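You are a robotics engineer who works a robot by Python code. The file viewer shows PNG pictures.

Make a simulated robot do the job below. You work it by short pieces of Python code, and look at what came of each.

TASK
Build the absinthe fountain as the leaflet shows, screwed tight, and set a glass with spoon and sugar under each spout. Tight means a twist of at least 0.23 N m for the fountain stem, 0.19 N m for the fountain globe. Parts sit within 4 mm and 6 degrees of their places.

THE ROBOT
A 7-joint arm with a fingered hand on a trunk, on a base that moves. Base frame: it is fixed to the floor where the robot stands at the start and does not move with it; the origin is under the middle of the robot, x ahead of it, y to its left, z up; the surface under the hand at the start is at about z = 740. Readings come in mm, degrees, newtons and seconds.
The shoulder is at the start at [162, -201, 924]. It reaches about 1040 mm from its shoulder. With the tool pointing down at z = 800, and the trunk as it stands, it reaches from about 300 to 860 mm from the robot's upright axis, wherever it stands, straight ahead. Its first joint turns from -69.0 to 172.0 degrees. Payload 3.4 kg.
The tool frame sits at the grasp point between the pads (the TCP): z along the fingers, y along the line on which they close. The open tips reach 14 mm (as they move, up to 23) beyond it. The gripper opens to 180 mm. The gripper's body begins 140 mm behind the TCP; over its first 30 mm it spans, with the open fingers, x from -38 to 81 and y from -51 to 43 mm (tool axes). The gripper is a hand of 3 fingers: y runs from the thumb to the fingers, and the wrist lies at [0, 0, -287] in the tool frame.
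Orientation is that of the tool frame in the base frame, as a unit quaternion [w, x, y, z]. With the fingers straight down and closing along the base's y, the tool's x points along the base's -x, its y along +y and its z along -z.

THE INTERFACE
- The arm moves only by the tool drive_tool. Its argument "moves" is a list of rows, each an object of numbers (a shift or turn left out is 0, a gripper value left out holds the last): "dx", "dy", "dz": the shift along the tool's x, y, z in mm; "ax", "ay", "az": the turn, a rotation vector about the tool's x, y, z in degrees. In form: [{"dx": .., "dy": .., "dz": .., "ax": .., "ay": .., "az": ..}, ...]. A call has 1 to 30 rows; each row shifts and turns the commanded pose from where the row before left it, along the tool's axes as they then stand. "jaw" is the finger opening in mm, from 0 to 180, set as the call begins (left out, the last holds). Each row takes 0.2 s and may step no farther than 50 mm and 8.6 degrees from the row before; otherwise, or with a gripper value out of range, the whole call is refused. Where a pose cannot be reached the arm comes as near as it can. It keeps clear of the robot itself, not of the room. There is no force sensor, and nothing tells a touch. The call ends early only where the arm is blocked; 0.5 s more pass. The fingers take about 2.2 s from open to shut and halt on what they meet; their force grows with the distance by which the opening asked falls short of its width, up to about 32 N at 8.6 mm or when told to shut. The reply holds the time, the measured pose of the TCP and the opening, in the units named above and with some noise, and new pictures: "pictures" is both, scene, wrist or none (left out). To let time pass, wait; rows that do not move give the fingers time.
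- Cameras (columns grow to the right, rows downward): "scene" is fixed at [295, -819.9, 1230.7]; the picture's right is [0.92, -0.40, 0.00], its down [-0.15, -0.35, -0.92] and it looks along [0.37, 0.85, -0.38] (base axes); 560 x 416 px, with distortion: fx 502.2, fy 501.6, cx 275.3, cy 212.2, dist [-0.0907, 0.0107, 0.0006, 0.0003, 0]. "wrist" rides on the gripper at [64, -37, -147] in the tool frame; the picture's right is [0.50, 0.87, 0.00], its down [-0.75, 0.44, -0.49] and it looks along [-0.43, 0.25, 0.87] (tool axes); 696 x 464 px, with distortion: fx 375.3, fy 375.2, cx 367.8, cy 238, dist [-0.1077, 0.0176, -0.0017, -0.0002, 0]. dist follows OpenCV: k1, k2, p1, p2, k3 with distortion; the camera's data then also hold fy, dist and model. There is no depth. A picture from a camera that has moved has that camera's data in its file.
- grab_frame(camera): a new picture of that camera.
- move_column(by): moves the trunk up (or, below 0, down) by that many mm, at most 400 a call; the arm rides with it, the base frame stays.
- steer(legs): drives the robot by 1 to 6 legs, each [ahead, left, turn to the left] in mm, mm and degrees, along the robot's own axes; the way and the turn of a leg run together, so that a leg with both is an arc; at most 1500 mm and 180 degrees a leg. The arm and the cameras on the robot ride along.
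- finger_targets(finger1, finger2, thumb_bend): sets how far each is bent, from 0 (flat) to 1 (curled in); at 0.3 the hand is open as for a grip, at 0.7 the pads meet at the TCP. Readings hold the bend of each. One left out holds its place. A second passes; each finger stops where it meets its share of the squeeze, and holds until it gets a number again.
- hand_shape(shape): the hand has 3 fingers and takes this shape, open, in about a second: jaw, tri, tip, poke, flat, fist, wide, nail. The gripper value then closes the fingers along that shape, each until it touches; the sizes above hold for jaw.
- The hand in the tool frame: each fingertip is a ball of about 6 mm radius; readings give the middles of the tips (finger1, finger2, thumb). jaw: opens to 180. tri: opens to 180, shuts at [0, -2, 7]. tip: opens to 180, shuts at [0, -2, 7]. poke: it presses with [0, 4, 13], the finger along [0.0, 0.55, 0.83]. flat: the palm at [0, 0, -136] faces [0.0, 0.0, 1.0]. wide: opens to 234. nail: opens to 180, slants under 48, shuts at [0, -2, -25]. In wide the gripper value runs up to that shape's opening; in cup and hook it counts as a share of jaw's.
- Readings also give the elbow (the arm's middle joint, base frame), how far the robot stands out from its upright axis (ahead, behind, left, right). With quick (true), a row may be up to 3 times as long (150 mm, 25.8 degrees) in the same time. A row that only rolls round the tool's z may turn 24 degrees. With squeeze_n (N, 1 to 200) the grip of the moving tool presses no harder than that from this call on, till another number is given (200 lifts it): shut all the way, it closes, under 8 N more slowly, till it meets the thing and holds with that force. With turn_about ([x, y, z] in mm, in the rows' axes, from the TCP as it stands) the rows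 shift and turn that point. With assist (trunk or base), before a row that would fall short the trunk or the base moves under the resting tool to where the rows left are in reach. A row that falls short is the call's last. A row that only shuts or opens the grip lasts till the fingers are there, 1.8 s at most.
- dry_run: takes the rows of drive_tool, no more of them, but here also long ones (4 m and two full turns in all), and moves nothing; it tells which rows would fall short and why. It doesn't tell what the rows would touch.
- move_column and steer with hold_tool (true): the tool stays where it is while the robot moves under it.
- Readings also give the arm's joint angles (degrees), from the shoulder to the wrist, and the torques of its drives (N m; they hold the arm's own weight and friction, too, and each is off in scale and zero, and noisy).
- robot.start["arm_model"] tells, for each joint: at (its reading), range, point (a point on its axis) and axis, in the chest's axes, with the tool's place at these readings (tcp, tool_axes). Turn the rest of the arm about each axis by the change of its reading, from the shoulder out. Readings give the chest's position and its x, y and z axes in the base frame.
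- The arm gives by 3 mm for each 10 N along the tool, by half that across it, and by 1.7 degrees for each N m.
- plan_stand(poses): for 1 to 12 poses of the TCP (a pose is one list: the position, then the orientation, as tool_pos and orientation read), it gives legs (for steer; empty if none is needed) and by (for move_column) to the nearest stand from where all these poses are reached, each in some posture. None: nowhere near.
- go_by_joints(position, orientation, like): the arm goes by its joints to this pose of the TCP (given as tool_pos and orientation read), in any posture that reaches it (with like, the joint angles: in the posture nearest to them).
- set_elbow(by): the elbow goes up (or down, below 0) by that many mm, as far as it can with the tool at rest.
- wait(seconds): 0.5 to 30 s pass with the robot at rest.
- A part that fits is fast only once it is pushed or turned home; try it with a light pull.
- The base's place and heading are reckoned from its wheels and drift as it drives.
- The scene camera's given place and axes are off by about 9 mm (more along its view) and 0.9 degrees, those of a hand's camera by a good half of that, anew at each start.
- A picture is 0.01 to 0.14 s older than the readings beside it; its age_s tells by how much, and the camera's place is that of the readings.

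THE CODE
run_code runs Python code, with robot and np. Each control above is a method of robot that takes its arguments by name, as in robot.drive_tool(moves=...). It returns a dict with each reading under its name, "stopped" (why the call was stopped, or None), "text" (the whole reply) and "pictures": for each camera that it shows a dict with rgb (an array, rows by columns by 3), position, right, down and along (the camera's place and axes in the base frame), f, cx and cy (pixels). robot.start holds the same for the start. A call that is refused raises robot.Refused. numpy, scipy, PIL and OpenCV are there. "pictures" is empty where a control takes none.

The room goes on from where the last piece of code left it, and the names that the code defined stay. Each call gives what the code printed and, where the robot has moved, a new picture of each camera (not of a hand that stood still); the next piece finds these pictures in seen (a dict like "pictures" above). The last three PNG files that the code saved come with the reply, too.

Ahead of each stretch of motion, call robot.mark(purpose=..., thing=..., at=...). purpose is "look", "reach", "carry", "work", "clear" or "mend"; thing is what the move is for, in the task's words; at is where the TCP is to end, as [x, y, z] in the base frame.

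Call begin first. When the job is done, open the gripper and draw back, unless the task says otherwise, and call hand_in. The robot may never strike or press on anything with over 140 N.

Request:
begin()

```text
The code runs in /workdir/runs/start0.
clock: 0.0
tool_pos: [310.5, 302.0, 1055.5]
orientation: [-0.001, 0.0, 1.0, 0.001]
finger_gap: 180.0
shape: jaw
bend: [0.3, 0.3, 0.3]
fingertips: [[83.6, 47.5, 7.1], [-83.1, 47.1, 7.1], [-0.5, -95.5, 7.2]]
joint angles: [166.4, -23.6, -52.1, 72.1, 129.3, -112.4, 28.6]
joint torques: [10.25, 11.74, 5.97, -3.3, -0.71, -0.02, -0.06]
elbow: [377.5, -23.9, 1189.8]
trunk travel left (down, up): [-40.0, 503.0]
robot x, y, heading: [-4.1, 1.3, 0.1]
stands out: [523.0, 255.0, 359.0, 278.0]
chest position: [149.5, 0.6, 932.9]
chest axes: [[0.8746, 0.0, -0.4849], [0.0, 1.0, 0.0], [0.4849, 0.0, 0.8746]]
at 0 s; pictures: scene, wrist
```

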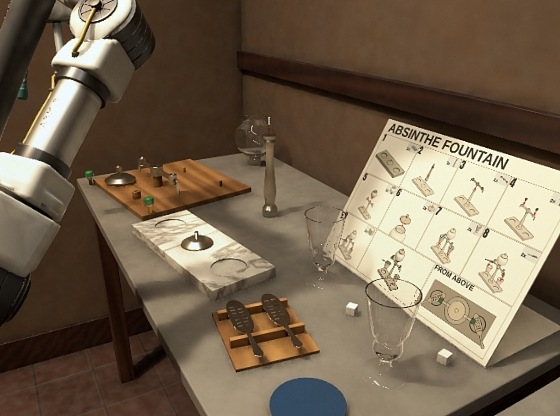

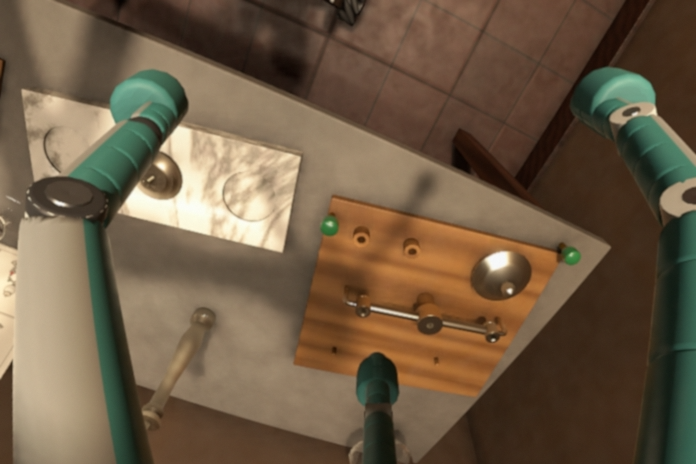

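```python
from PIL import Image
import cv2, json
print({k:(v if k!='pictures' else None) for k,v in robot.start.items()})
for c,p in robot.start['pictures'].items():
    print(c,{k:v for k,v in p.items() if k!='rgb'})
def up(img,box,s,name):
    im=Image.fromarray(img).crop(box)
    im=im.resize((im.width*s,im.height*s),Image.LANCZOS); im.save(name)
fr=[robot.grab_frame(camera='scene') for i in range(12)]
print(fr[0].keys())
sc=np.mean([f['pictures']['scene']['rgb'].astype(float) for f in fr],0).astype(np.uint8)
up(sc,(320,110,560,380),5,'a.png')
up(sc,(60,100,320,320),5,'b.png')
```

```text
{'stopped': None, 'text': 'clock: 0.0\ntool_pos: [310.5, 302.0, 1055.5]\norientation: [-0.001, 0.0, 1.0, 0.001]\nfinger_gap: 180.0\nshape: jaw\nbend: [0.3, 0.3, 0.3]\nfingertips: [[83.6, 47.5, 7.1], [-83.1, 47.1, 7.1], [-0.5, -95.5, 7.2]]\njoint angles: [166.4, -23.6, -52.1, 72.1, 129.3, -112.4, 28.6]\njoint torques: [10.25, 11.74, 5.97, -3.3, -0.71, -0.02, -0.06]\nelbow: [377.5, -23.9, 1189.8]\ntrunk travel left (down, up): [-40.0, 503.0]\nrobot x, y, heading: [-4.1, 1.3, 0.1]\nstands out: [523.0, 255.0, 359.0, 278.0]\nchest position: [149.5, 0.6, 932.9]\nchest axes: [[0.8746, 0.0, -0.4849], [0.0, 1.0, 0.0], [0.4849, 0.0, 0.8746]]', 'clock': 0.0, 'tool_pos': [310.5, 302.0, 1055.5], 'orientation': [-0.001, 0.0, 1.0, 0.001], 'finger_gap': 180.0, 'shape': 'jaw', 'bend': [0.3, 0.3, 0.3], 'fingertips': [[83.6, 47.5, 7.1], [-83.1, 47.1, 7.1], [-0.5, -95.5, 7.2]], 'joint angles': [166.4, -23.6, -52.1, 72.1, 129.3, -112.4, 28.6], 'joint torques': [10.25, 11.74, 5.97, -3.3, -0.71, -0.02, -0.06], 'elbow': [377.5, -23.9, 1189.8], 'trunk travel left (down, up)': [-40.0, 503.0], 'robot x, y, heading': [-4.1, 1.3, 0.1], 'stands out': [523.0, 255.0, 359.0, 278.0], 'chest position': [149.5, 0.6, 932.9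], 'chest axes': [[0.8746, 0.0, -0.4849], [0.0, 1.0, 0.0], [0.4849, 0.0, 0.8746]], 'pictures': None, 'arm_model': {'at': [166.35, -23.58, -52.14, 72.06, 129.29, -112.36, 28.57], 'range': [[-66.0, 170.0], [-23.0, 147.0], [-147.0, 147.0], [2.0, 144.0], [-164.0, 164.0], [-115.0, 115.0], [-172.0, 172.0]], 'point': [[15.3, -126.1, -1.1], [15.3, -201.0, -1.1], [39.8, -154.8, 101.9], [75.3, -23.8, 336.7], [23.4, 73.5, 378.9], [-64.0, 301.3, 435.8], [-37.2, 301.3, 387.8]], 'axis': [[0.0, -1.0, 0.0], [0.9729, 0.0, -0.2311], [0.2118, 0.4001, 0.8917], [-0.7114, -0.5625, 0.4213], [-0.5723, 0.8116, 0.1173], [0.7662, 0.4783, 0.4292], [0.488, 0.0015, -0.8729]], 'slides': [False, False, False, False, False, False, False], 'tcp': [76.1, 301.7, 185.1], 'tool_axes': [[-0.8729, 0.0, -0.488], [-0.0008, 1.0, 0.0013], [0.488, 0.0015, -0.8729]]}}
scene {'position': array([ 295. , -819.9, 1230.7]), 'right': array([ 0.9154, -0.4026,  0.    ]), 'down': array([-0.1536, -0.3493, -0.9243]), 'along': array([ 0.3722,  0.8461, -0.3816]), 'f': 502.2, 'cx': 275.3, 'cy': 212.2, 'fy': 501.6, 'dist': array([-0.0907,  0.0107,  0.0006,  0.0003,  0.    ]), 'model': 'radial', 'age_s': 0.022}
wrist {'position': array([ 245.3,  266. , 1202. ]), 'right': array([-0.5003,  0.8658,  0.0019]), 'down': array([0.7545, 0.4349, 0.4916]), 'along': array([ 0.4247,  0.2474, -0.8708]), 'f': 375.3, 'cx': 367.8, 'cy': 238.0, 'fy': 375.2, 'dist': array([-0.1077,  0.0176, -0.0017, -0.0002,  0.    ]), 'model': 'radial', 'age_s': 0.018}
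dict_keys(['stopped', 'text', 'taken', 'pictures'])
at 0 s; pictures: a.png, b.png
```

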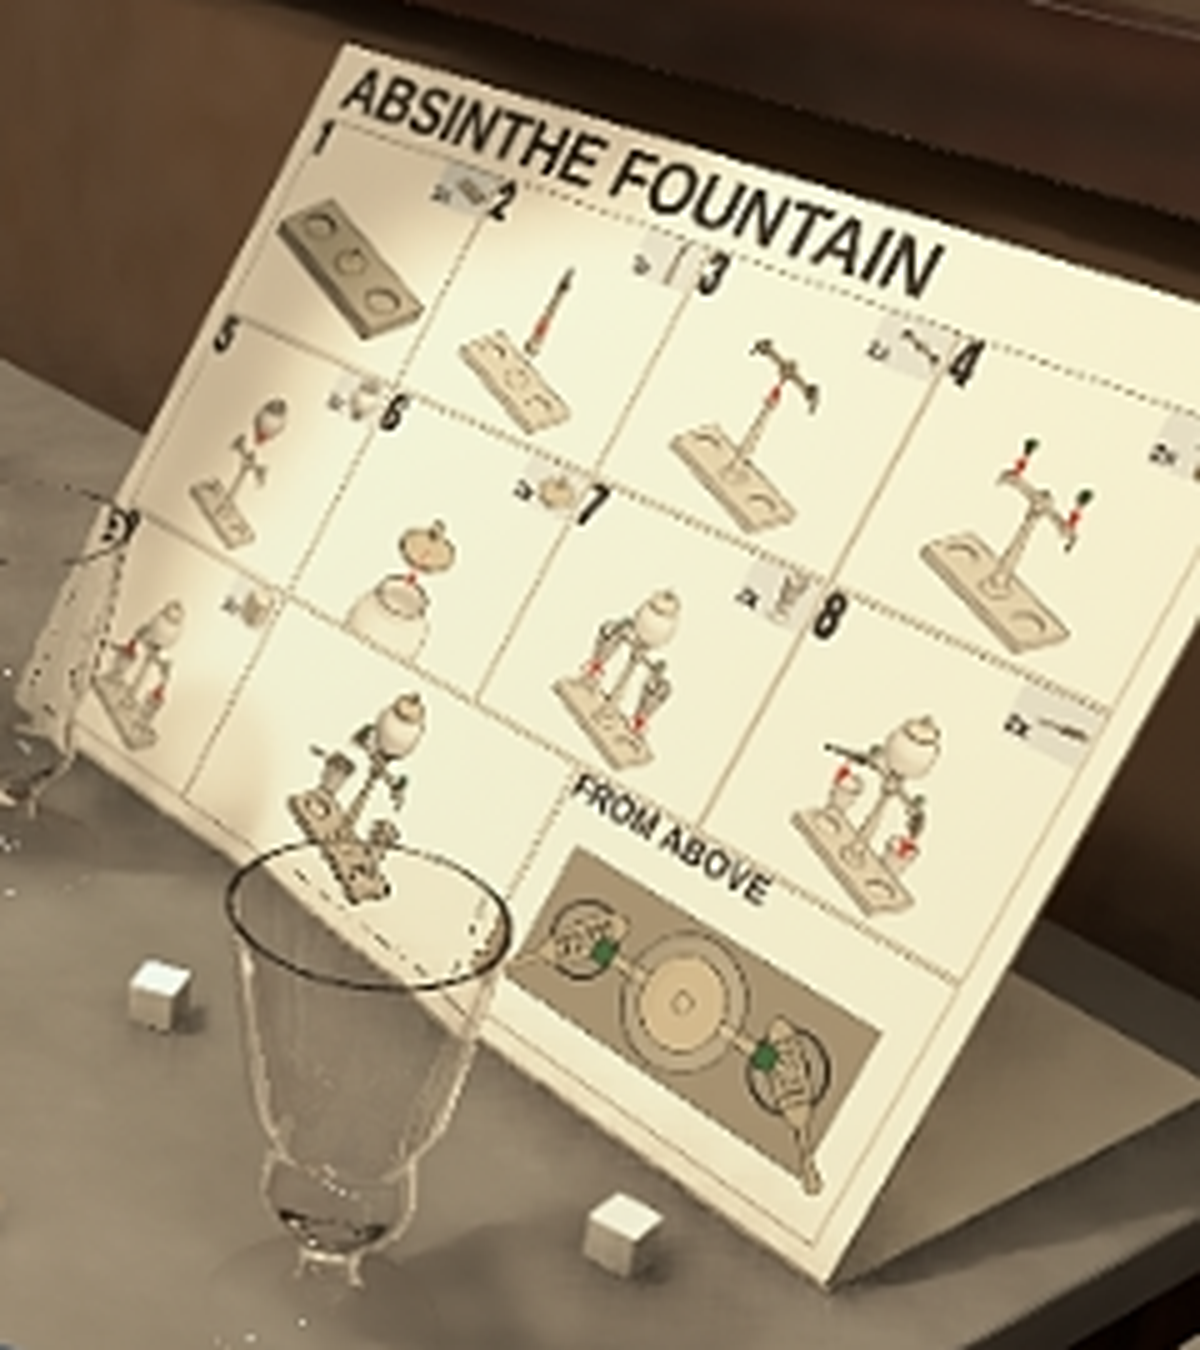

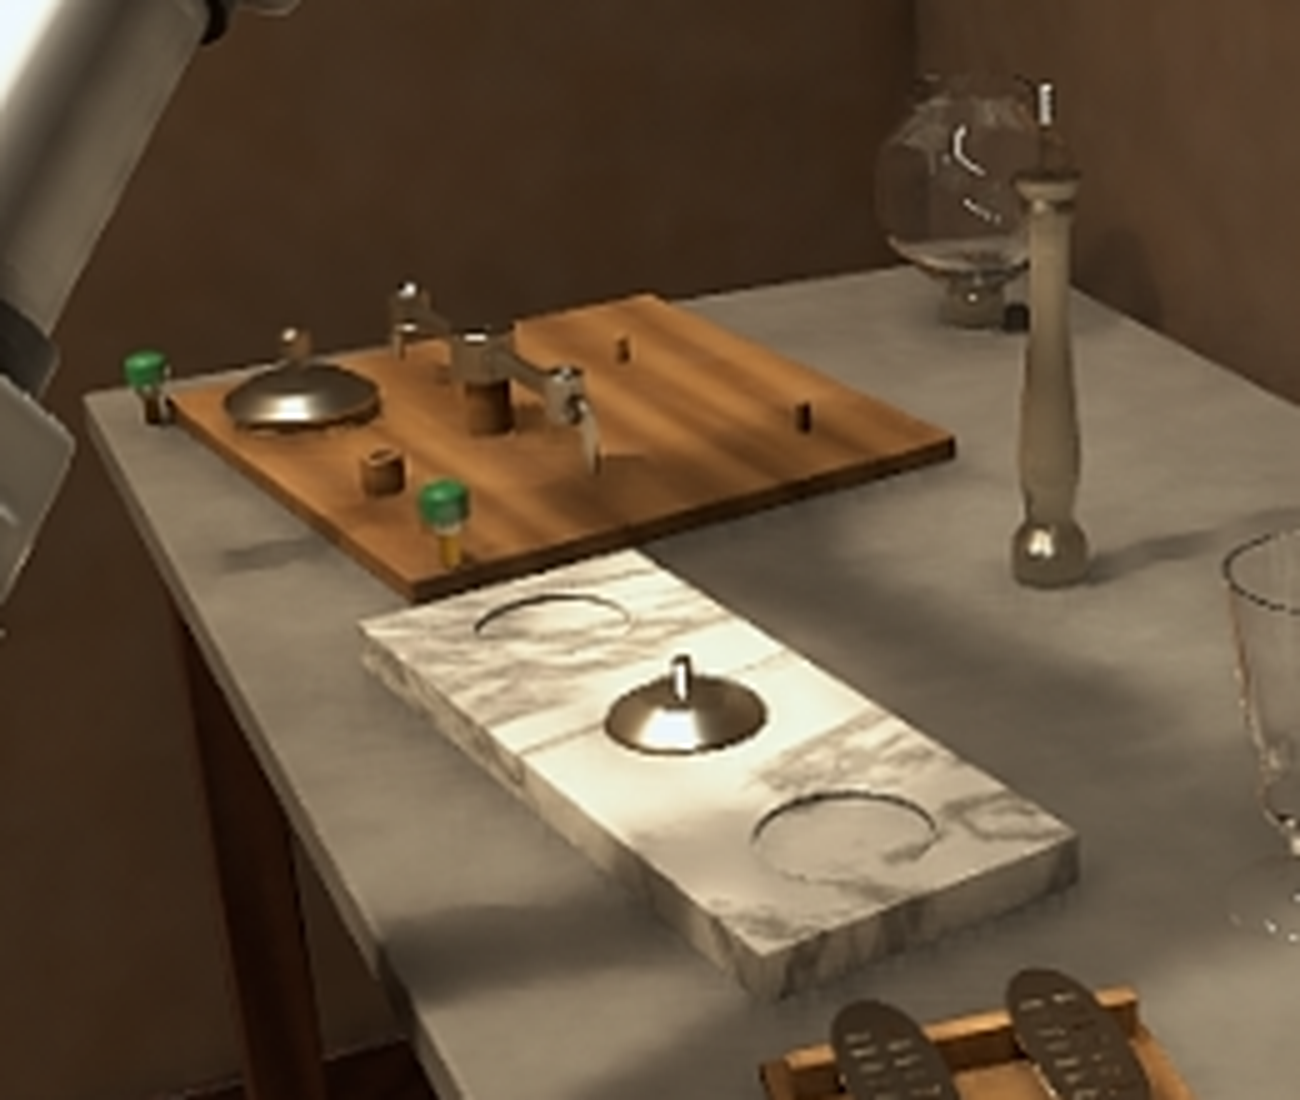

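```python
def avg(cam,n=10):
    fr=[robot.grab_frame(camera=cam)['pictures'][cam] for i in range(n)]
    p=dict(fr[-1]); p['rgb']=np.mean([f['rgb'].astype(float) for f in fr],0).round().astype(np.uint8)
    for k in ['position','right','down','along']:
        p[k]=np.mean([f[k] for f in fr],0)
    return p
S0=avg('scene',16); W0=avg('wrist',12)
up(S0['rgb'],(190,190,470,416),5,'a.png')
up(W0['rgb'],(280,170,620,464),4,'b.png')
up(W0['rgb'],(0,60,320,464),4,'c.png')
print({k:v for k,v in W0.items() if k!='rgb'})
```

```text
{'position': array([ 245.3,  266. , 1202. ]), 'right': array([-0.5003,  0.8658,  0.0019]), 'down': array([0.7545, 0.4349, 0.4916]), 'along': array([ 0.4247,  0.2474, -0.8708]), 'f': 375.3, 'cx': 367.8, 'cy': 238.0, 'fy': 375.2, 'dist': array([-0.1077,  0.0176, -0.0017, -0.0002,  0.    ]), 'model': 'radial', 'age_s': 0.018}
at 0 s; pictures: a.png, b.png, c.png
```

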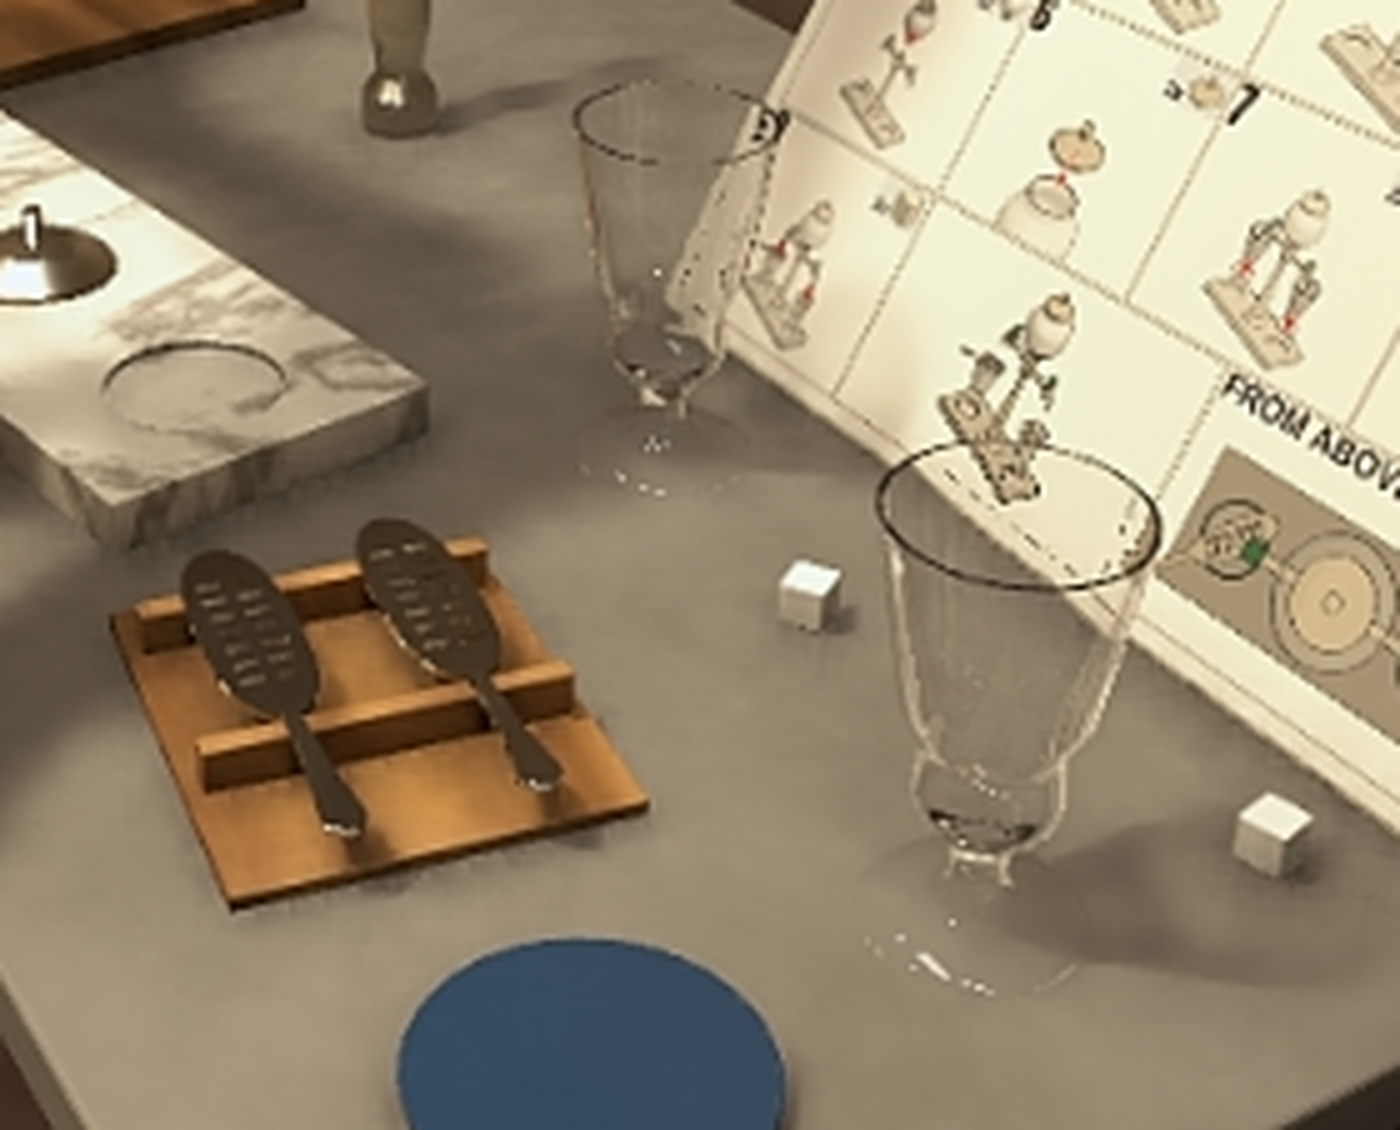

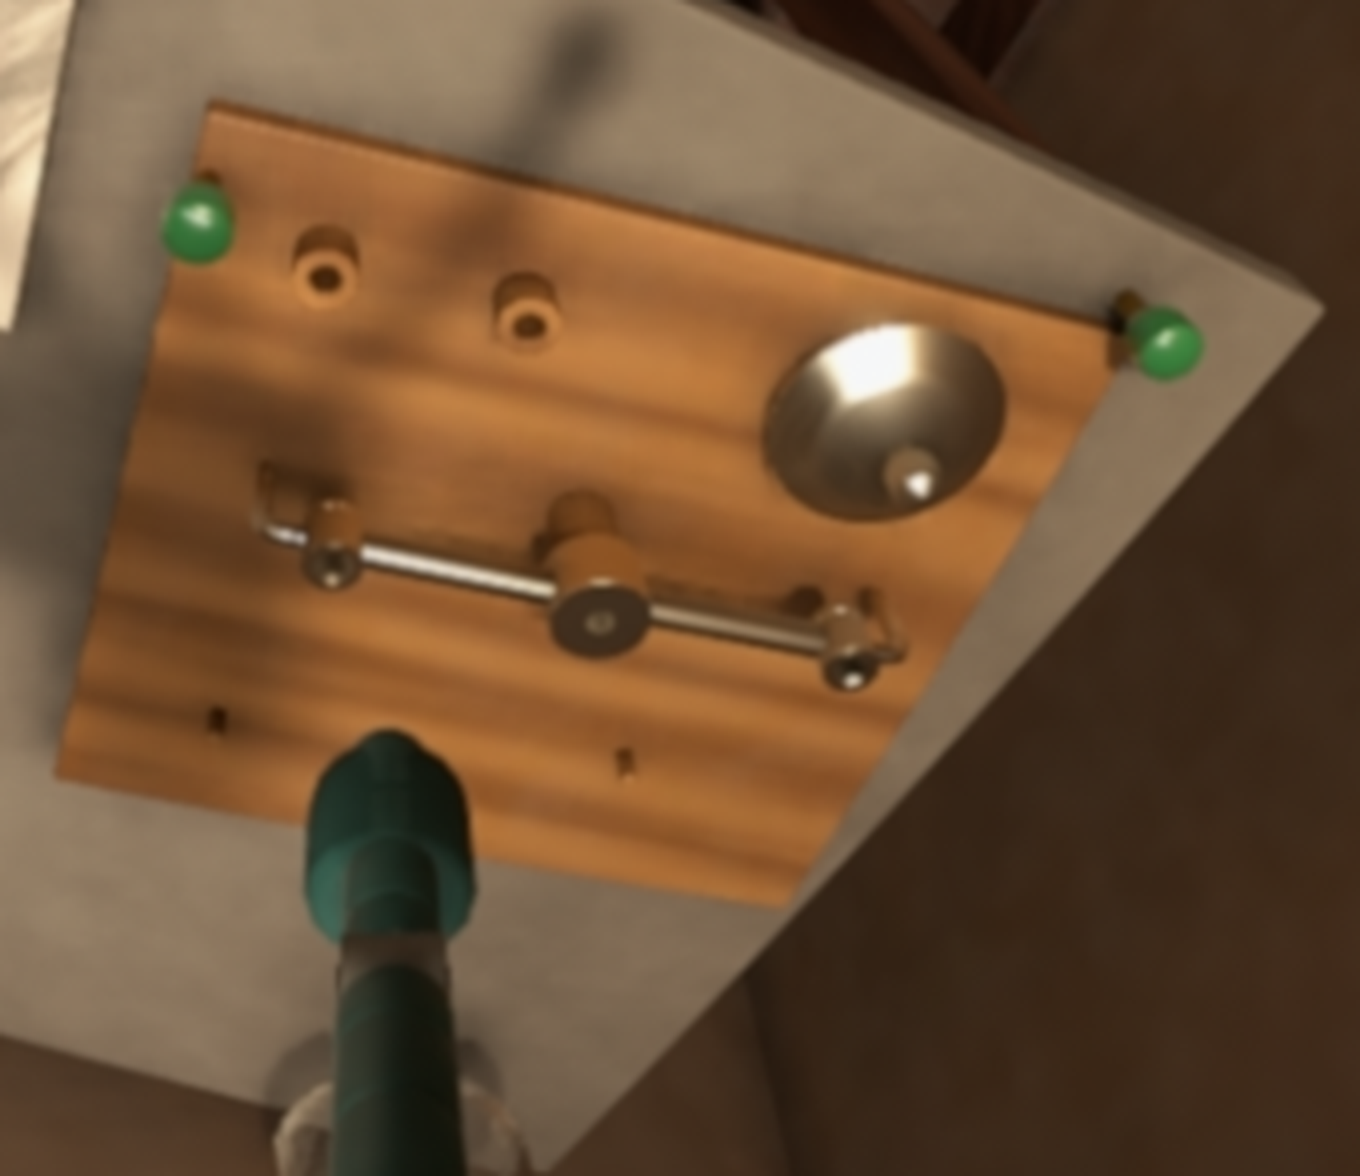

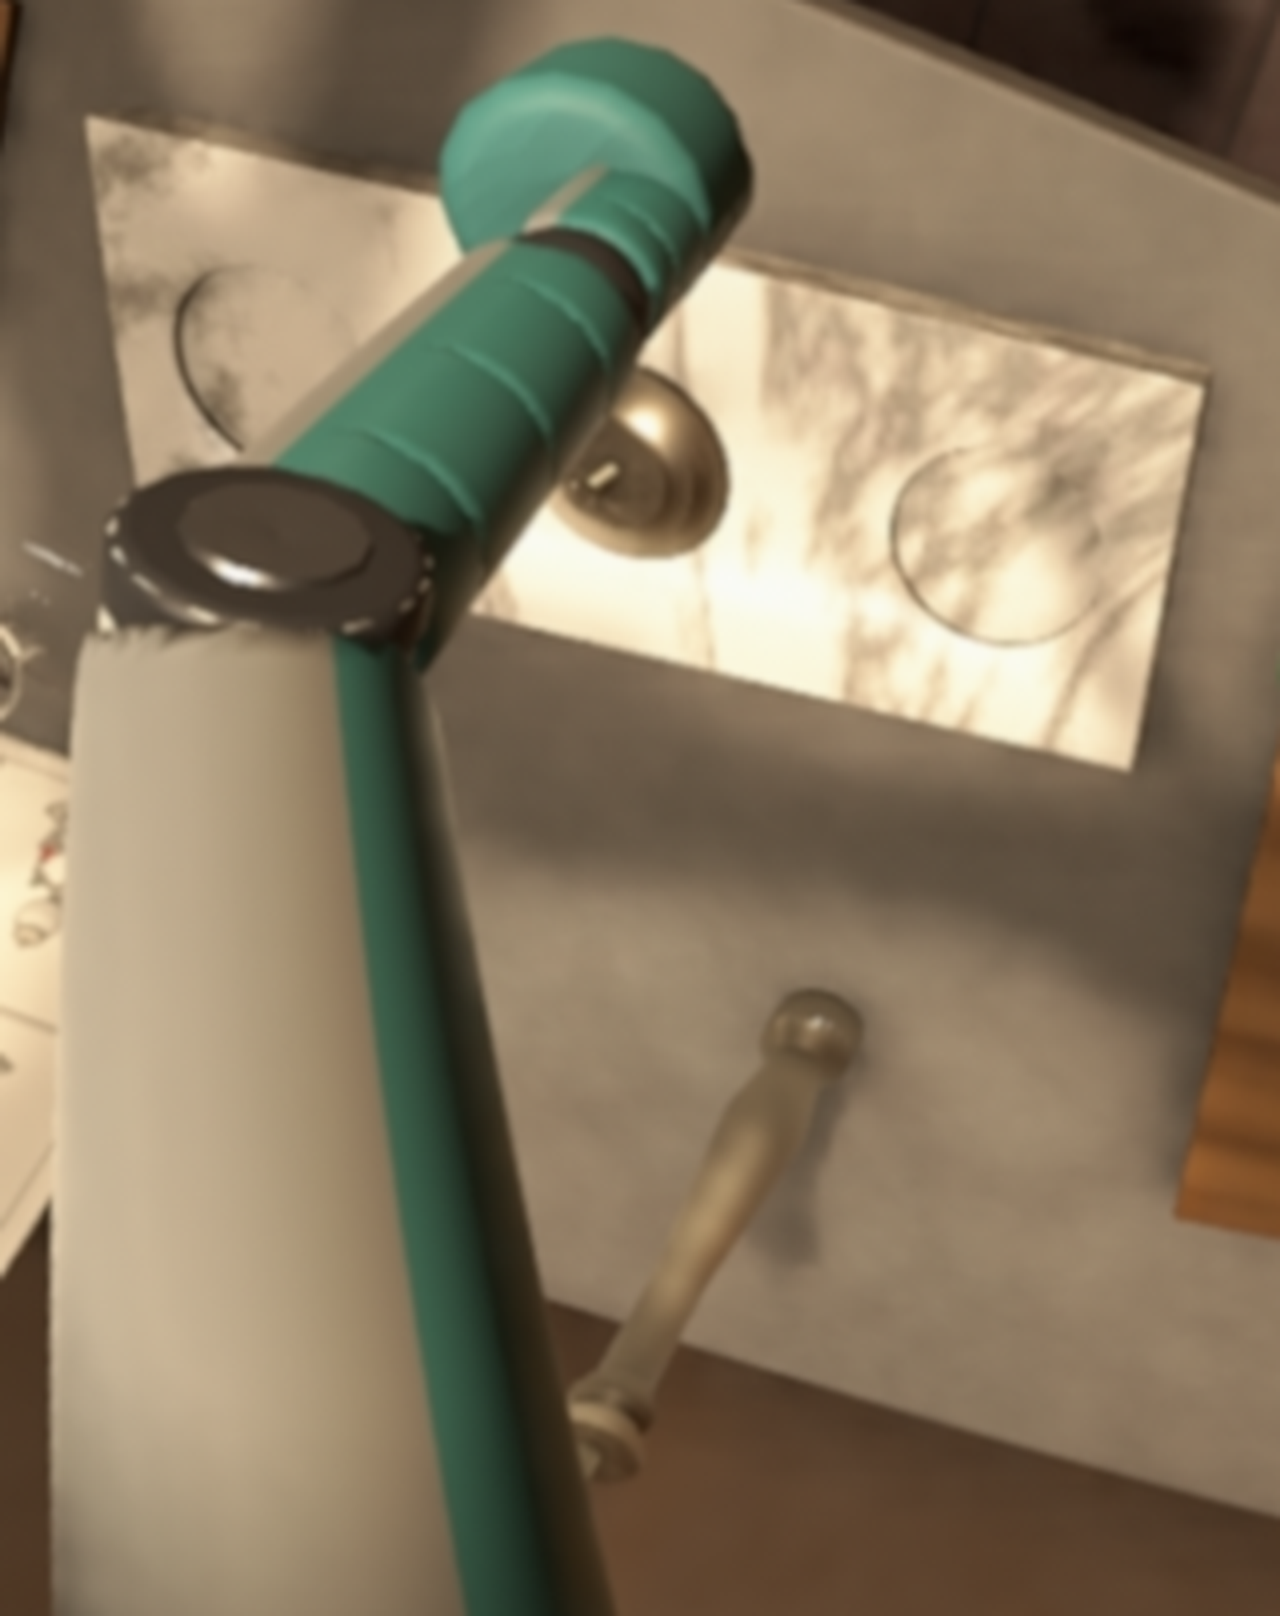

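```python
from scipy.spatial.transform import Rotation as Rot
from scipy.optimize import least_squares
np.set_printoptions(precision=2,suppress=True,linewidth=160)
def Kof(p): return np.array([[p['f'],0,p['cx']],[0,p['fy'],p['cy']],[0,0,1.]])
def Rof(p):
    R=np.array([p['right'],p['down'],p['along']]).T
    u,s,vt=np.linalg.svd(R); return u@vt
def ray(p,uv):
    x=cv2.undistortPointsIter(np.array([[uv]],float),Kof(p),np.array(p['dist']),None,None,(3,50,1e-9))[0,0]
    d=Rof(p)@np.array([x[0],x[1],1]); return np.array(p['position'],float),d/np.linalg.norm(d)
def proj(p,X):
    X=np.atleast_2d(X).astype(float)
    Xc=(X-p['position'])@Rof(p)
    x=Xc[:,0]/Xc[:,2]; y=Xc[:,1]/Xc[:,2]
    k1,k2,p1,p2,k3=p['dist']; r2=x*x+y*y; f=1+k1*r2+k2*r2**2+k3*r2**3
    xd=x*f+2*p1*x*y+p2*(r2+2*x*x); yd=y*f+p1*(r2+2*y*y)+2*p2*x*y
    return np.stack([p['f']*xd+p['cx'],p['fy']*yd+p['cy']],1)
def onz(p,uv,z):
    o,d=ray(p,uv); return o+d*(z-o[2])/d[2]
def tri(obs):
    A=np.zeros((3,3));b=np.zeros(3);rs=[]
    for p,uv in obs:
        o,d=ray(p,uv);M=np.eye(3)-np.outer(d,d);A+=M;b+=M@o;rs.append((M,o))
    X=np.linalg.solve(A,b); return X,[round(float(np.linalg.norm(M@(X-o))),1) for M,o in rs]
def cr(x0,y0,s): return lambda u,v:(x0+(u+.5)/s-.5,y0+(v+.5)/s-.5)
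sb=cr(60,100,5); wb=cr(280,170,4); wc=cr(0,60,4); sa=cr(190,190,5)
feat={'marb_nl':(sb(360,627),wc(1206,381)),'marb_fl':(sb(637,548),wc(1131,771)),'marb_nr':(sb(765,958),wc(86,117)),
'tray_nr':(sb(414,585),wb(210,108)),'tray_fr':(sb(955,438),wb(55,776)),'tray_fl':(sb(648,293),wb(787,906)),'tray_nl':(sb(168,396),wb(1135,335)),
'tapA':(sb(444,497),wb(198,224)),'tapB':(sb(146,367),wb(1166,344)),'lidknob':(sb(294,343),wb(911,477)),'hubtop':(sb(484,337),wb(600,621)),
'stemball':(sb(1050,553),wc(814,1035)),'stud':(sb(681,657),wc(592,487)),'tablecorner':(sb(84,397),wb(1324,309)),
'cup1':(sb(382,455),wb(325,278)),'pin1':(sb(803,404),wb(218,728)),'pin2':(sb(623,340),wb(626,772)),'valveR':(sb(565,372),wb(332,567)),'valveL':(sb(408,287),wb(851,671))}
for k,(a,b) in feat.items(): print(k,*tri([(S0,a),(W0,b)]))
for k,uv,z in [('glass1foot',sa(665,455),742),('glass2foot',sa(970,920),742),('sugar1',sa(810,577),756),('sugar2',sa(1274,815),756),('globe',sb(972,315),740),('coaster',sa(592,1070),742),('sp1tip',sa(205,550),765),('sp1end',sa(345,835),765),('sp2tip',sa(380,520),765),('sp2end',sa(542,790),765),('leafR',cr(320,110,5)(830,1288),740),('leafL',cr(320,110,5)(15,720),740),('marb_fr',sb(1076,832),760)]:
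    print(k,onz(S0,uv,z))
```

```text
marb_nl [406.57 264.2  767.14] [7.4, 7.4]
marb_fl [545.73 300.34 767.4 ] [8.8, 8.8]
marb_nr [497.   -75.03 761.06] [5.1, 5.1]
tray_nr [440.32 322.69 758.85] [8.0, 8.0]
tray_fr [754.38 408.23 757.15] [9.3, 9.3]
tray_fl [665.58 740.83 761.6 ] [11.2, 11.2]
tray_nl [351.54 640.67 769.98] [10.2, 10.2]
tapA [460.46 332.49 797.17] [8.2, 8.2]
tapB [342.64 634.35 791.24] [9.0, 9.0]
lidknob [421.82 580.81 808.8 ] [9.2, 9.2]
hubtop [519.97 521.53 815.69] [8.1, 8.1]
stemball [738.59 238.34 754.15] [9.7, 9.7]
stud [518.7  114.16 792.8 ] [7.9, 7.9]
tablecorner [308.06 707.43 756.43] [8.3, 8.3]
cup1 [443.43 370.74 812.14] [2.2, 2.2]
pin1 [678.41 449.43 773.49] [11.3, 11.3]
pin2 [616.35 609.17 773.9 ] [10.9, 10.9]
valveR [543.43 427.25 819.3 ] [9.2, 9.2]
valveL [492.42 609.03 823.85] [9.7, 9.7]
glass1foot [716.02 -88.29 742.  ]
glass2foot [ 668.61 -358.85  742.  ]
sugar1 [ 709.6  -202.55  756.  ]
sugar2 [ 767.68 -371.63  756.  ]
globe [884.52 698.81 740.  ]
coaster [ 541.78 -367.19  742.  ]
sp1tip [ 520.96 -115.99  765.  ]
sp1end [ 507.87 -276.27  765.  ]
sp2tip [ 583.44 -122.04  765.  ]
sp2end [ 568.86 -280.43  765.  ]
leafR [ 816.38 -410.27  740.  ]
leafL [772.65  15.06 740.  ]
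marb_fr [642.29 -27.92 760.  ]
at 0 s; pictures: none, as the robot has not moved
```

```python
def q2R(q): return Rot.from_quat([q[1],q[2],q[3],q[0]]).as_matrix()
def R2q(R):
    x,y,z,w=Rot.from_matrix(R).as_quat(); return [float(w),float(x),float(y),float(z)]
def adj(p,d):
    p=dict(p);R=Rof(p);R2=R@Rot.from_rotvec(np.radians(d[3:6])).as_matrix()
    p['position']=np.array(p['position'])+R@d[:3];p['right'],p['down'],p['along']=R2.T;return p
ks=[k for k in feat if k!='cup1']
X0=np.array([tri([(S0,feat[k][0]),(W0,feat[k][1])])[0] for k in ks])
def res(x):
    s=adj(S0,x[:6]);w=adj(W0,x[6:12]);X=x[12:].reshape(-1,3)
    r=[(proj(s,X)-[feat[k][0] for k in ks]).ravel()/.5,(proj(w,X)-[feat[k][1] for k in ks]).ravel()/.6,x[:3]/6,x[3:6]/.6,x[6:9]/3,x[9:12]/.35]
    P=dict(zip(ks,X))
    r.append(np.array([P['tablecorner'][2]-740])/3)
    for g in (['marb_nl','marb_fl','marb_nr'],['tray_nr','tray_fr','tray_fl'],['pin1','pin2'],['valveR','valveL']):
        z=np.array([P[k][2] for k in g]); r.append((z-z.mean())/.5)
    return np.concatenate(r)
o=least_squares(res,np.r_[np.zeros(12),X0.ravel()],loss='soft_l1')
print(o.x[:12],o.cost)
for k,X in zip(ks,o.x[12:].reshape(-1,3)): print(k,X)
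S1=adj(S0,o.x[:6]);W1=adj(W0,o.x[6:12])
print('edge',[onz(W1,uv,740) for uv in [wc(790,0),wc(1280,215),wb(680,0),wb(1324,309),wb(545,1172),wc(545,1300),wc(1280,1518)]])
print('edgeS',[onz(S1,uv,740) for uv in [sb(84,397),sb(440,1100),sa(80,1130),sb(920,268),sb(1300,400),sa(1280,1130),sa(1400,1065)]])
print('wheel',onz(W1,(350,24),50))
for k,uv,z in [('glass1foot',sa(665,455),742),('glass2foot',sa(970,920),742),('sugar1',sa(810,577),756),('sugar2',sa(1274,815),756),('globe',sb(972,315),740),('coaster',sa(592,1070),742),('sp1tip',sa(205,550),765),('sp1end',sa(345,835),765),('sp2tip',sa(380,520),765),('sp2end',sa(542,790),765),('leafR',cr(320,110,5)(830,1288),740),('leafL',cr(320,110,5)(15,720),740),('marb_fr',sb(1076,832),760)]:
    print(k,onz(S1,uv,z))
def zat(p,uv,xy):
    o,d=ray(p,uv); t=((np.array(xy)-o[:2])@d[:2])/(d[:2]@d[:2]); return o+t*d
P=dict(zip(ks,o.x[12:].reshape(-1,3)))
for nm,uv in [('top',sb(1046,85)),('mid',sb(1047,125)),('collar',sb(1048,178)),('collarbot',sb(1048,208)),('bot',sb(1050,575))]: print(nm,zat(S1,uv,P['stemball'][:2]))
g=onz(S1,sb(972,315),740)
for nm,uv in [('top',sb(965,80)),('left',sb(875,185)),('neck',sb(972,275))]: print(nm,zat(S1,uv,g[:2]))
```

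```text
[-0.47 -3.41  0.88 -0.85 -0.44  0.11 -0.38 -0.04 -0.6   0.13 -0.34  0.01] 8.919743750319832
marb_nl [401.97 260.41 759.19]
marb_fl [541.13 296.56 759.32]
marb_nr [492.15 -80.7  759.08]
tray_nr [435.63 319.39 750.71]
tray_fr [747.2  402.96 750.77]
tray_fl [659.54 737.22 750.82]
tray_nl [346.07 647.29 754.23]
tapA [456.02 329.49 788.98]
tapB [337.95 641.61 775.51]
lidknob [417.67 582.99 796.46]
hubtop [515.84 519.58 806.8 ]
stemball [731.83 233.56 748.69]
stud [513.74 109.3  787.78]
tablecorner [302.88 717.82 738.82]
pin1 [672.24 445.26 764.94]
pin2 [610.17 605.34 764.87]
valveR [538.17 423.97 811.85]
valveL [488.54 609.94 812.01]
edge [array([364.59, 104.28, 740.  ]), array([350.89, 257.53, 740.  ]), array([330.68, 434.61, 740.  ]), array([303.01, 716.85, 740.  ]), array([926.07, 780.8 , 740.  ]), array([987.13, 163.12, 740.  ]), array([949.37, 549.52, 740.  ])]
edgeS [array([302.1 , 712.09, 740.  ]), array([372.23, -95.19, 740.  ]), array([ 401.96, -338.38,  740.  ]), array([852.58, 751.05, 740.  ]), array([962.86, 404.95, 740.  ]), array([ 685.18, -465.6 ,  740.  ]), array([ 729.88, -461.25,  740.  ])]
wheel [250.19 207.93  50.  ]
glass1foot [ 698.48 -103.92  742.  ]
glass2foot [ 656.35 -366.03  742.  ]
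sugar1 [ 693.96 -214.38  756.  ]
sugar2 [ 753.36 -378.84  756.  ]
globe [846.72 636.87 740.  ]
coaster [ 531.87 -373.79  742.  ]
sp1tip [ 508.58 -129.29  765.  ]
sp1end [ 497.56 -284.79  765.  ]
sp2tip [ 569.75 -135.68  765.  ]
sp2end [ 557.52 -289.18  765.  ]
leafR [ 801.6  -416.63  740.  ]
leafL [751.71  -5.15 740.  ]
marb_fr [625.82 -45.5  760.  ]
top [732.37 233.33 982.19]
mid [732.63 233.22 963.52]
collar [732.84 233.14 938.46]
collarbot [732.72 233.19 924.11]
bot [732.02 233.48 737.3 ]
top [845.56 637.31 893.87]
left [790.24 655.84 828.12]
neck [847.24 636.67 766.93]
at 0 s; pictures: none, as the robot has not moved
```

```python
AM=robot.start['arm_model']
def Rdown(psi):
    # tool pointing down, rolled by psi (deg) about tool z from the reference (x->-x, y->+y)
    return np.diag([-1.,1,-1])@Rot.from_euler('z',psi,degrees=True).as_matrix()
def fk(q,cp,cR,full=False):
    R=np.eye(3);t=np.zeros(3);pts=[]
    for i in range(7):
        a=np.array(AM['axis'][i]);a/=np.linalg.norm(a);p=np.array(AM['point'][i])
        pts.append((cp+cR@(R@p+t),cR@R@a))
        Ri=Rot.from_rotvec(a*np.radians(q[i]-AM['at'][i])).as_matrix()
        t=t+R@(p-Ri@p);R=R@Ri
    P=cp+cR@(R@np.array(AM['tcp'])+t);RR=cR@R@np.array(AM['tool_axes']).T
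    return (P,RR,pts) if full else (P,RR)
st=robot.start
cp=np.array(st['chest position']);cR=np.array(st['chest axes']).T
P_,R_,pts=fk(st['joint angles'],cp,cR,True);print(P_,R_,[p for p,a in pts])
print('wall',[onz(S1,uv,0) for uv in [(0,378),(100,345),(140,332)]], 'leg',onz(S1,(128,382),0))
def pose(p,psi): return list(map(float,p))+R2q(Rdown(psi))
sets={'stem':[pose((732,234,900),0),pose((514,109,960),0)],
'A':[pose((732,234,900),0),pose((514,109,960),0),pose((516,520,800),0),pose((338,641,780),0),pose((847,637,840),0),pose((514,109,1110),0),pose((514,109,1170),0)],
'A2':[pose((732,234,900),0),pose((514,109,960),0),pose((516,520,800),0),pose((338,641,780),0),pose((514,109,1050),0),pose((538,17,1030),0)],
'G':[pose((847,637,840),0),pose((514,109,1110),0),pose((514,109,1170),0)],
'B':[pose((698,-104,850),0),pose((656,-366,850),0),pose((753,-379,750),0),pose((484,222,880),0),pose((544,-4,880),0)]}
for k,v in sets.items():
    try: print(k,robot.plan_stand(poses=v)['text'])
    except Exception as e: print(k,e)
```

```text
[ 305.32  302.11 1057.93] [[-1. -0.  0.]
 [-0.  1.  0.]
 [-0.  0. -1.]] [array([ 162.35, -125.5 ,  924.52]), array([ 162.35, -200.4 ,  924.52]), array([ 233.64, -154.16, 1002.77]), array([ 378.34,  -23.09, 1191.02]), array([ 353.23,   74.18, 1253.06]), array([ 304.02,  301.94, 1345.12]), array([ 304.24,  301.9 , 1290.14])]
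wall [array([-80.24, 830.74,   0.  ]), array([282.55, 890.34,   0.  ]), array([442.98, 914.31,   0.  ])] leg [352.88 637.2    0.  ]
stem legs: [[150.0, 150.0, 0.0]]
by: 0.0
A legs: [[150.0, 300.0, 0.0], [0.0, 0.0, 60.0]]
by: 100.0
A2 legs: [[75.0, 225.0, 0.0], [0.0, 0.0, 15.0]]
by: 0.0
G legs: [[150.0, 450.0, 0.0], [0.0, 0.0, 30.0]]
by: 100.0
B legs: [[75.0, 0.0, 0.0]]
by: 0.0
at 0 s; pictures: scene, wrist
```

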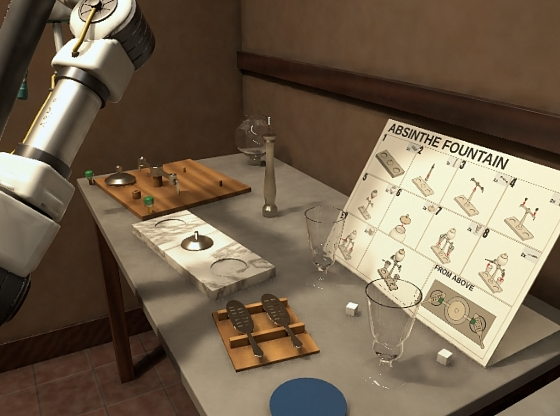

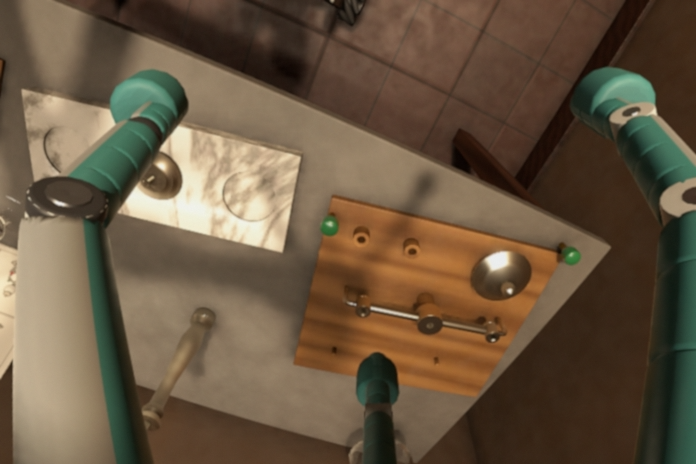

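```python
def gam(img,g=0.5): return (255*(img/255.)**g).astype(np.uint8)
up(gam(W0['rgb'],.5),(150,0,560,200),3,'a.png')
up(gam(S0['rgb'],.5),(0,0,230,416),3,'b.png')
print(proj(W1,[(255,278,60),(255,200,60),(300,0,400),(450,0,400),(523,0,300),(523,200,100),(280,100,200)]))
print(proj(S1,[p for p,a in pts]))
```

```text
[[371.29  39.31]
 [346.42  24.03]
 [231.31 -12.31]
 [203.99  61.99]
 [210.36  88.18]
 [301.19 113.31]
 [300.97  10.39]]
[[-16.69 253.08]
 [-22.71 279.33]
 [ 26.46 198.46]
 [111.7   33.66]
 [ 84.36  -9.09]
 [ 44.14 -56.24]
 [ 48.23 -25.56]]
at 0 s; pictures: a.png, b.png
```

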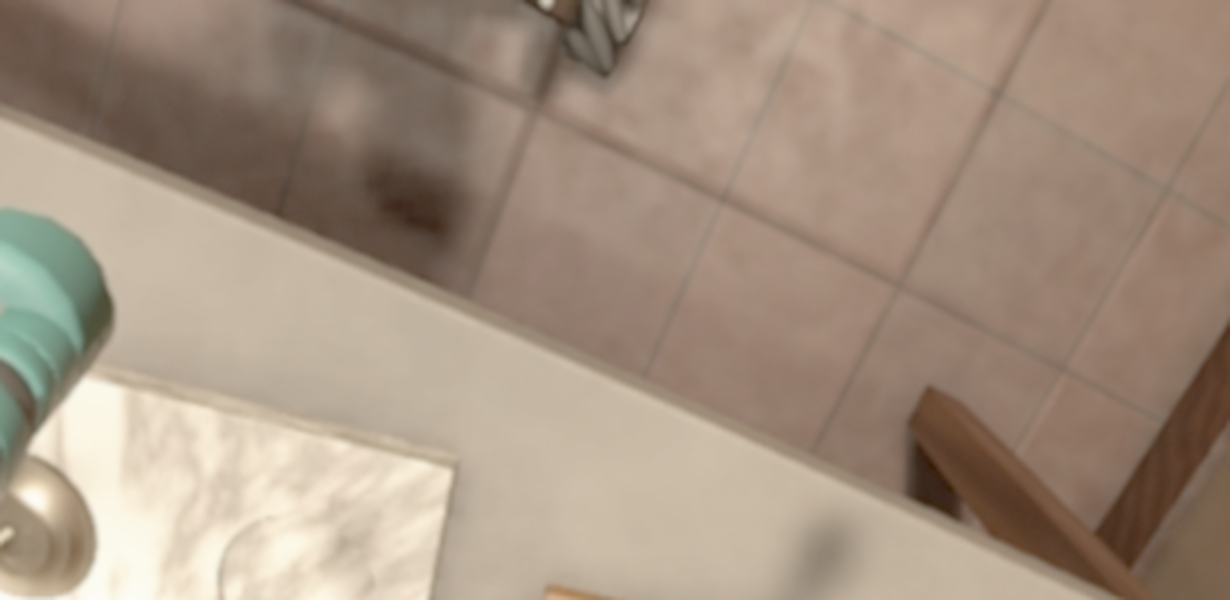

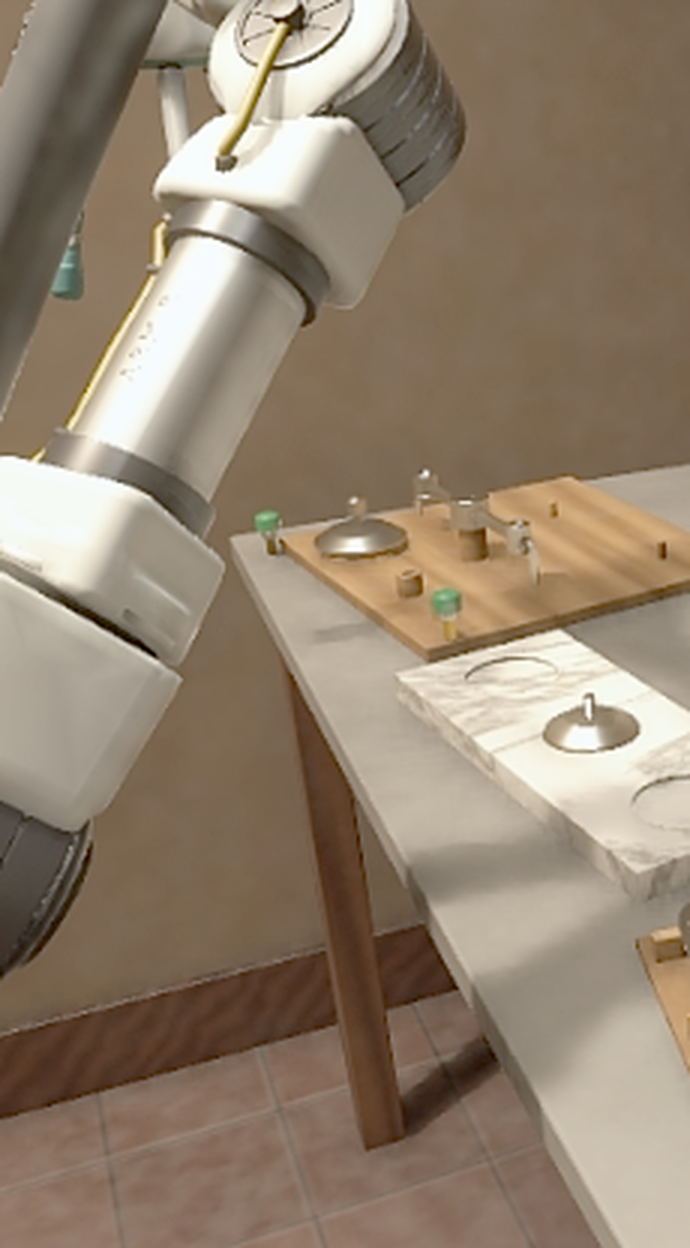

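```python
LOG=[]
def show(r,keys=('clock','tool_pos','orientation','finger_gap','joint angles','joint torques','elbow','stopped')):
    print({k:r.get(k) for k in keys})
robot.mark(purpose='reach',thing='fountain stem',at=[732,234,900])
r=robot.move_column(by=250,hold_tool=True);LOG.append(r)
print(r['text'])
```

```text
clock: 4.3
tool_pos: [310.3, 301.7, 1055.5]
orientation: [-0.001, 0.0, 1.0, 0.001]
finger_gap: 180.0
shape: jaw
bend: [0.3, 0.3, 0.3]
fingertips: [[83.6, 47.5, 7.1], [-83.1, 47.1, 7.1], [-0.5, -95.5, 7.2]]
joint angles: [123.4, -16.3, -83.6, 96.3, 117.2, -85.0, 22.9]
joint torques: [16.06, 6.78, 7.84, -3.31, -0.82, 0.06, 0.04]
elbow: [359.7, -63.9, 1360.1]
trunk travel left (down, up): [-290.0, 253.0]
robot x, y, heading: [-4.1, 1.3, 0.1]
stands out: [445.0, 255.0, 359.0, 274.0]
chest position: [28.0, 0.1, 1184.8]
chest axes: [[0.9965, 0.0, -0.0832], [0.0, 1.0, 0.0001], [0.0832, -0.0001, 0.9965]]
at 4 s; pictures: scene, wrist
```

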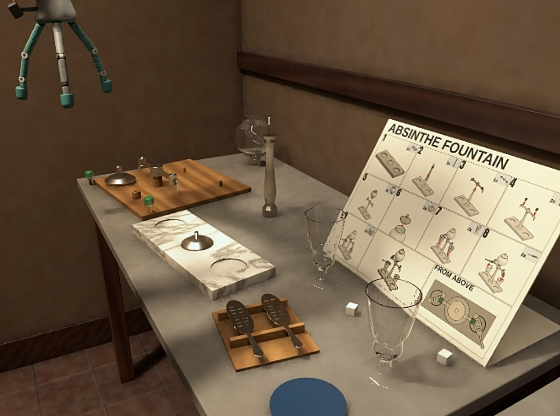

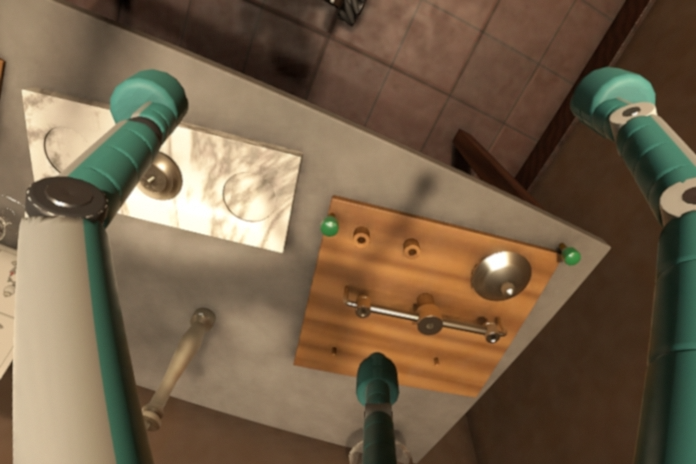

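```python
S2=avg('scene',16)
def tips(r): return np.array(r['tool_pos'])+np.array(r['fingertips'])@q2R(r['orientation']).T
T=tips(r);print(T,proj(S1,T),proj(S0,T))
def draw(img,box,s,name,pts=(),lines=(),g=1.0):
    im=np.array(Image.fromarray(gam(img,g) if g!=1 else img).crop(box).resize(((box[2]-box[0])*s,(box[3]-box[1])*s),Image.BICUBIC))
    f=lambda uv:(int(round((uv[0]-box[0]+.5)*s-.5)),int(round((uv[1]-box[1]+.5)*s-.5)))
    for uv in pts: cv2.drawMarker(im,f(uv),(255,0,255),cv2.MARKER_CROSS,9,1)
    for L in lines:
        cv2.polylines(im,[np.array([f(uv) for uv in L],np.int32)],False,(0,255,255),1)
    if name: Image.fromarray(im).save(name)
    return im
draw(S2['rgb'],(0,0,130,120),9,'a.png',pts=proj(S1,T),g=.7)
draw(S2['rgb'],(225,105,295,225),10,'b.png',g=.7)
draw(S2['rgb'],(75,145,230,222),9,'c.png',g=.7)
```

```text
[[ 226.69  349.21 1048.66]
 [ 393.39  348.81 1048.33]
 [ 310.79  206.21 1048.11]] [[ 27.06  98.75]
 [107.11  91.75]
 [ 71.01 106.98]] [[ 23.46 103.96]
 [103.63  97.42]
 [ 67.4  112.21]]
at 4 s; pictures: a.png, b.png, c.png
```

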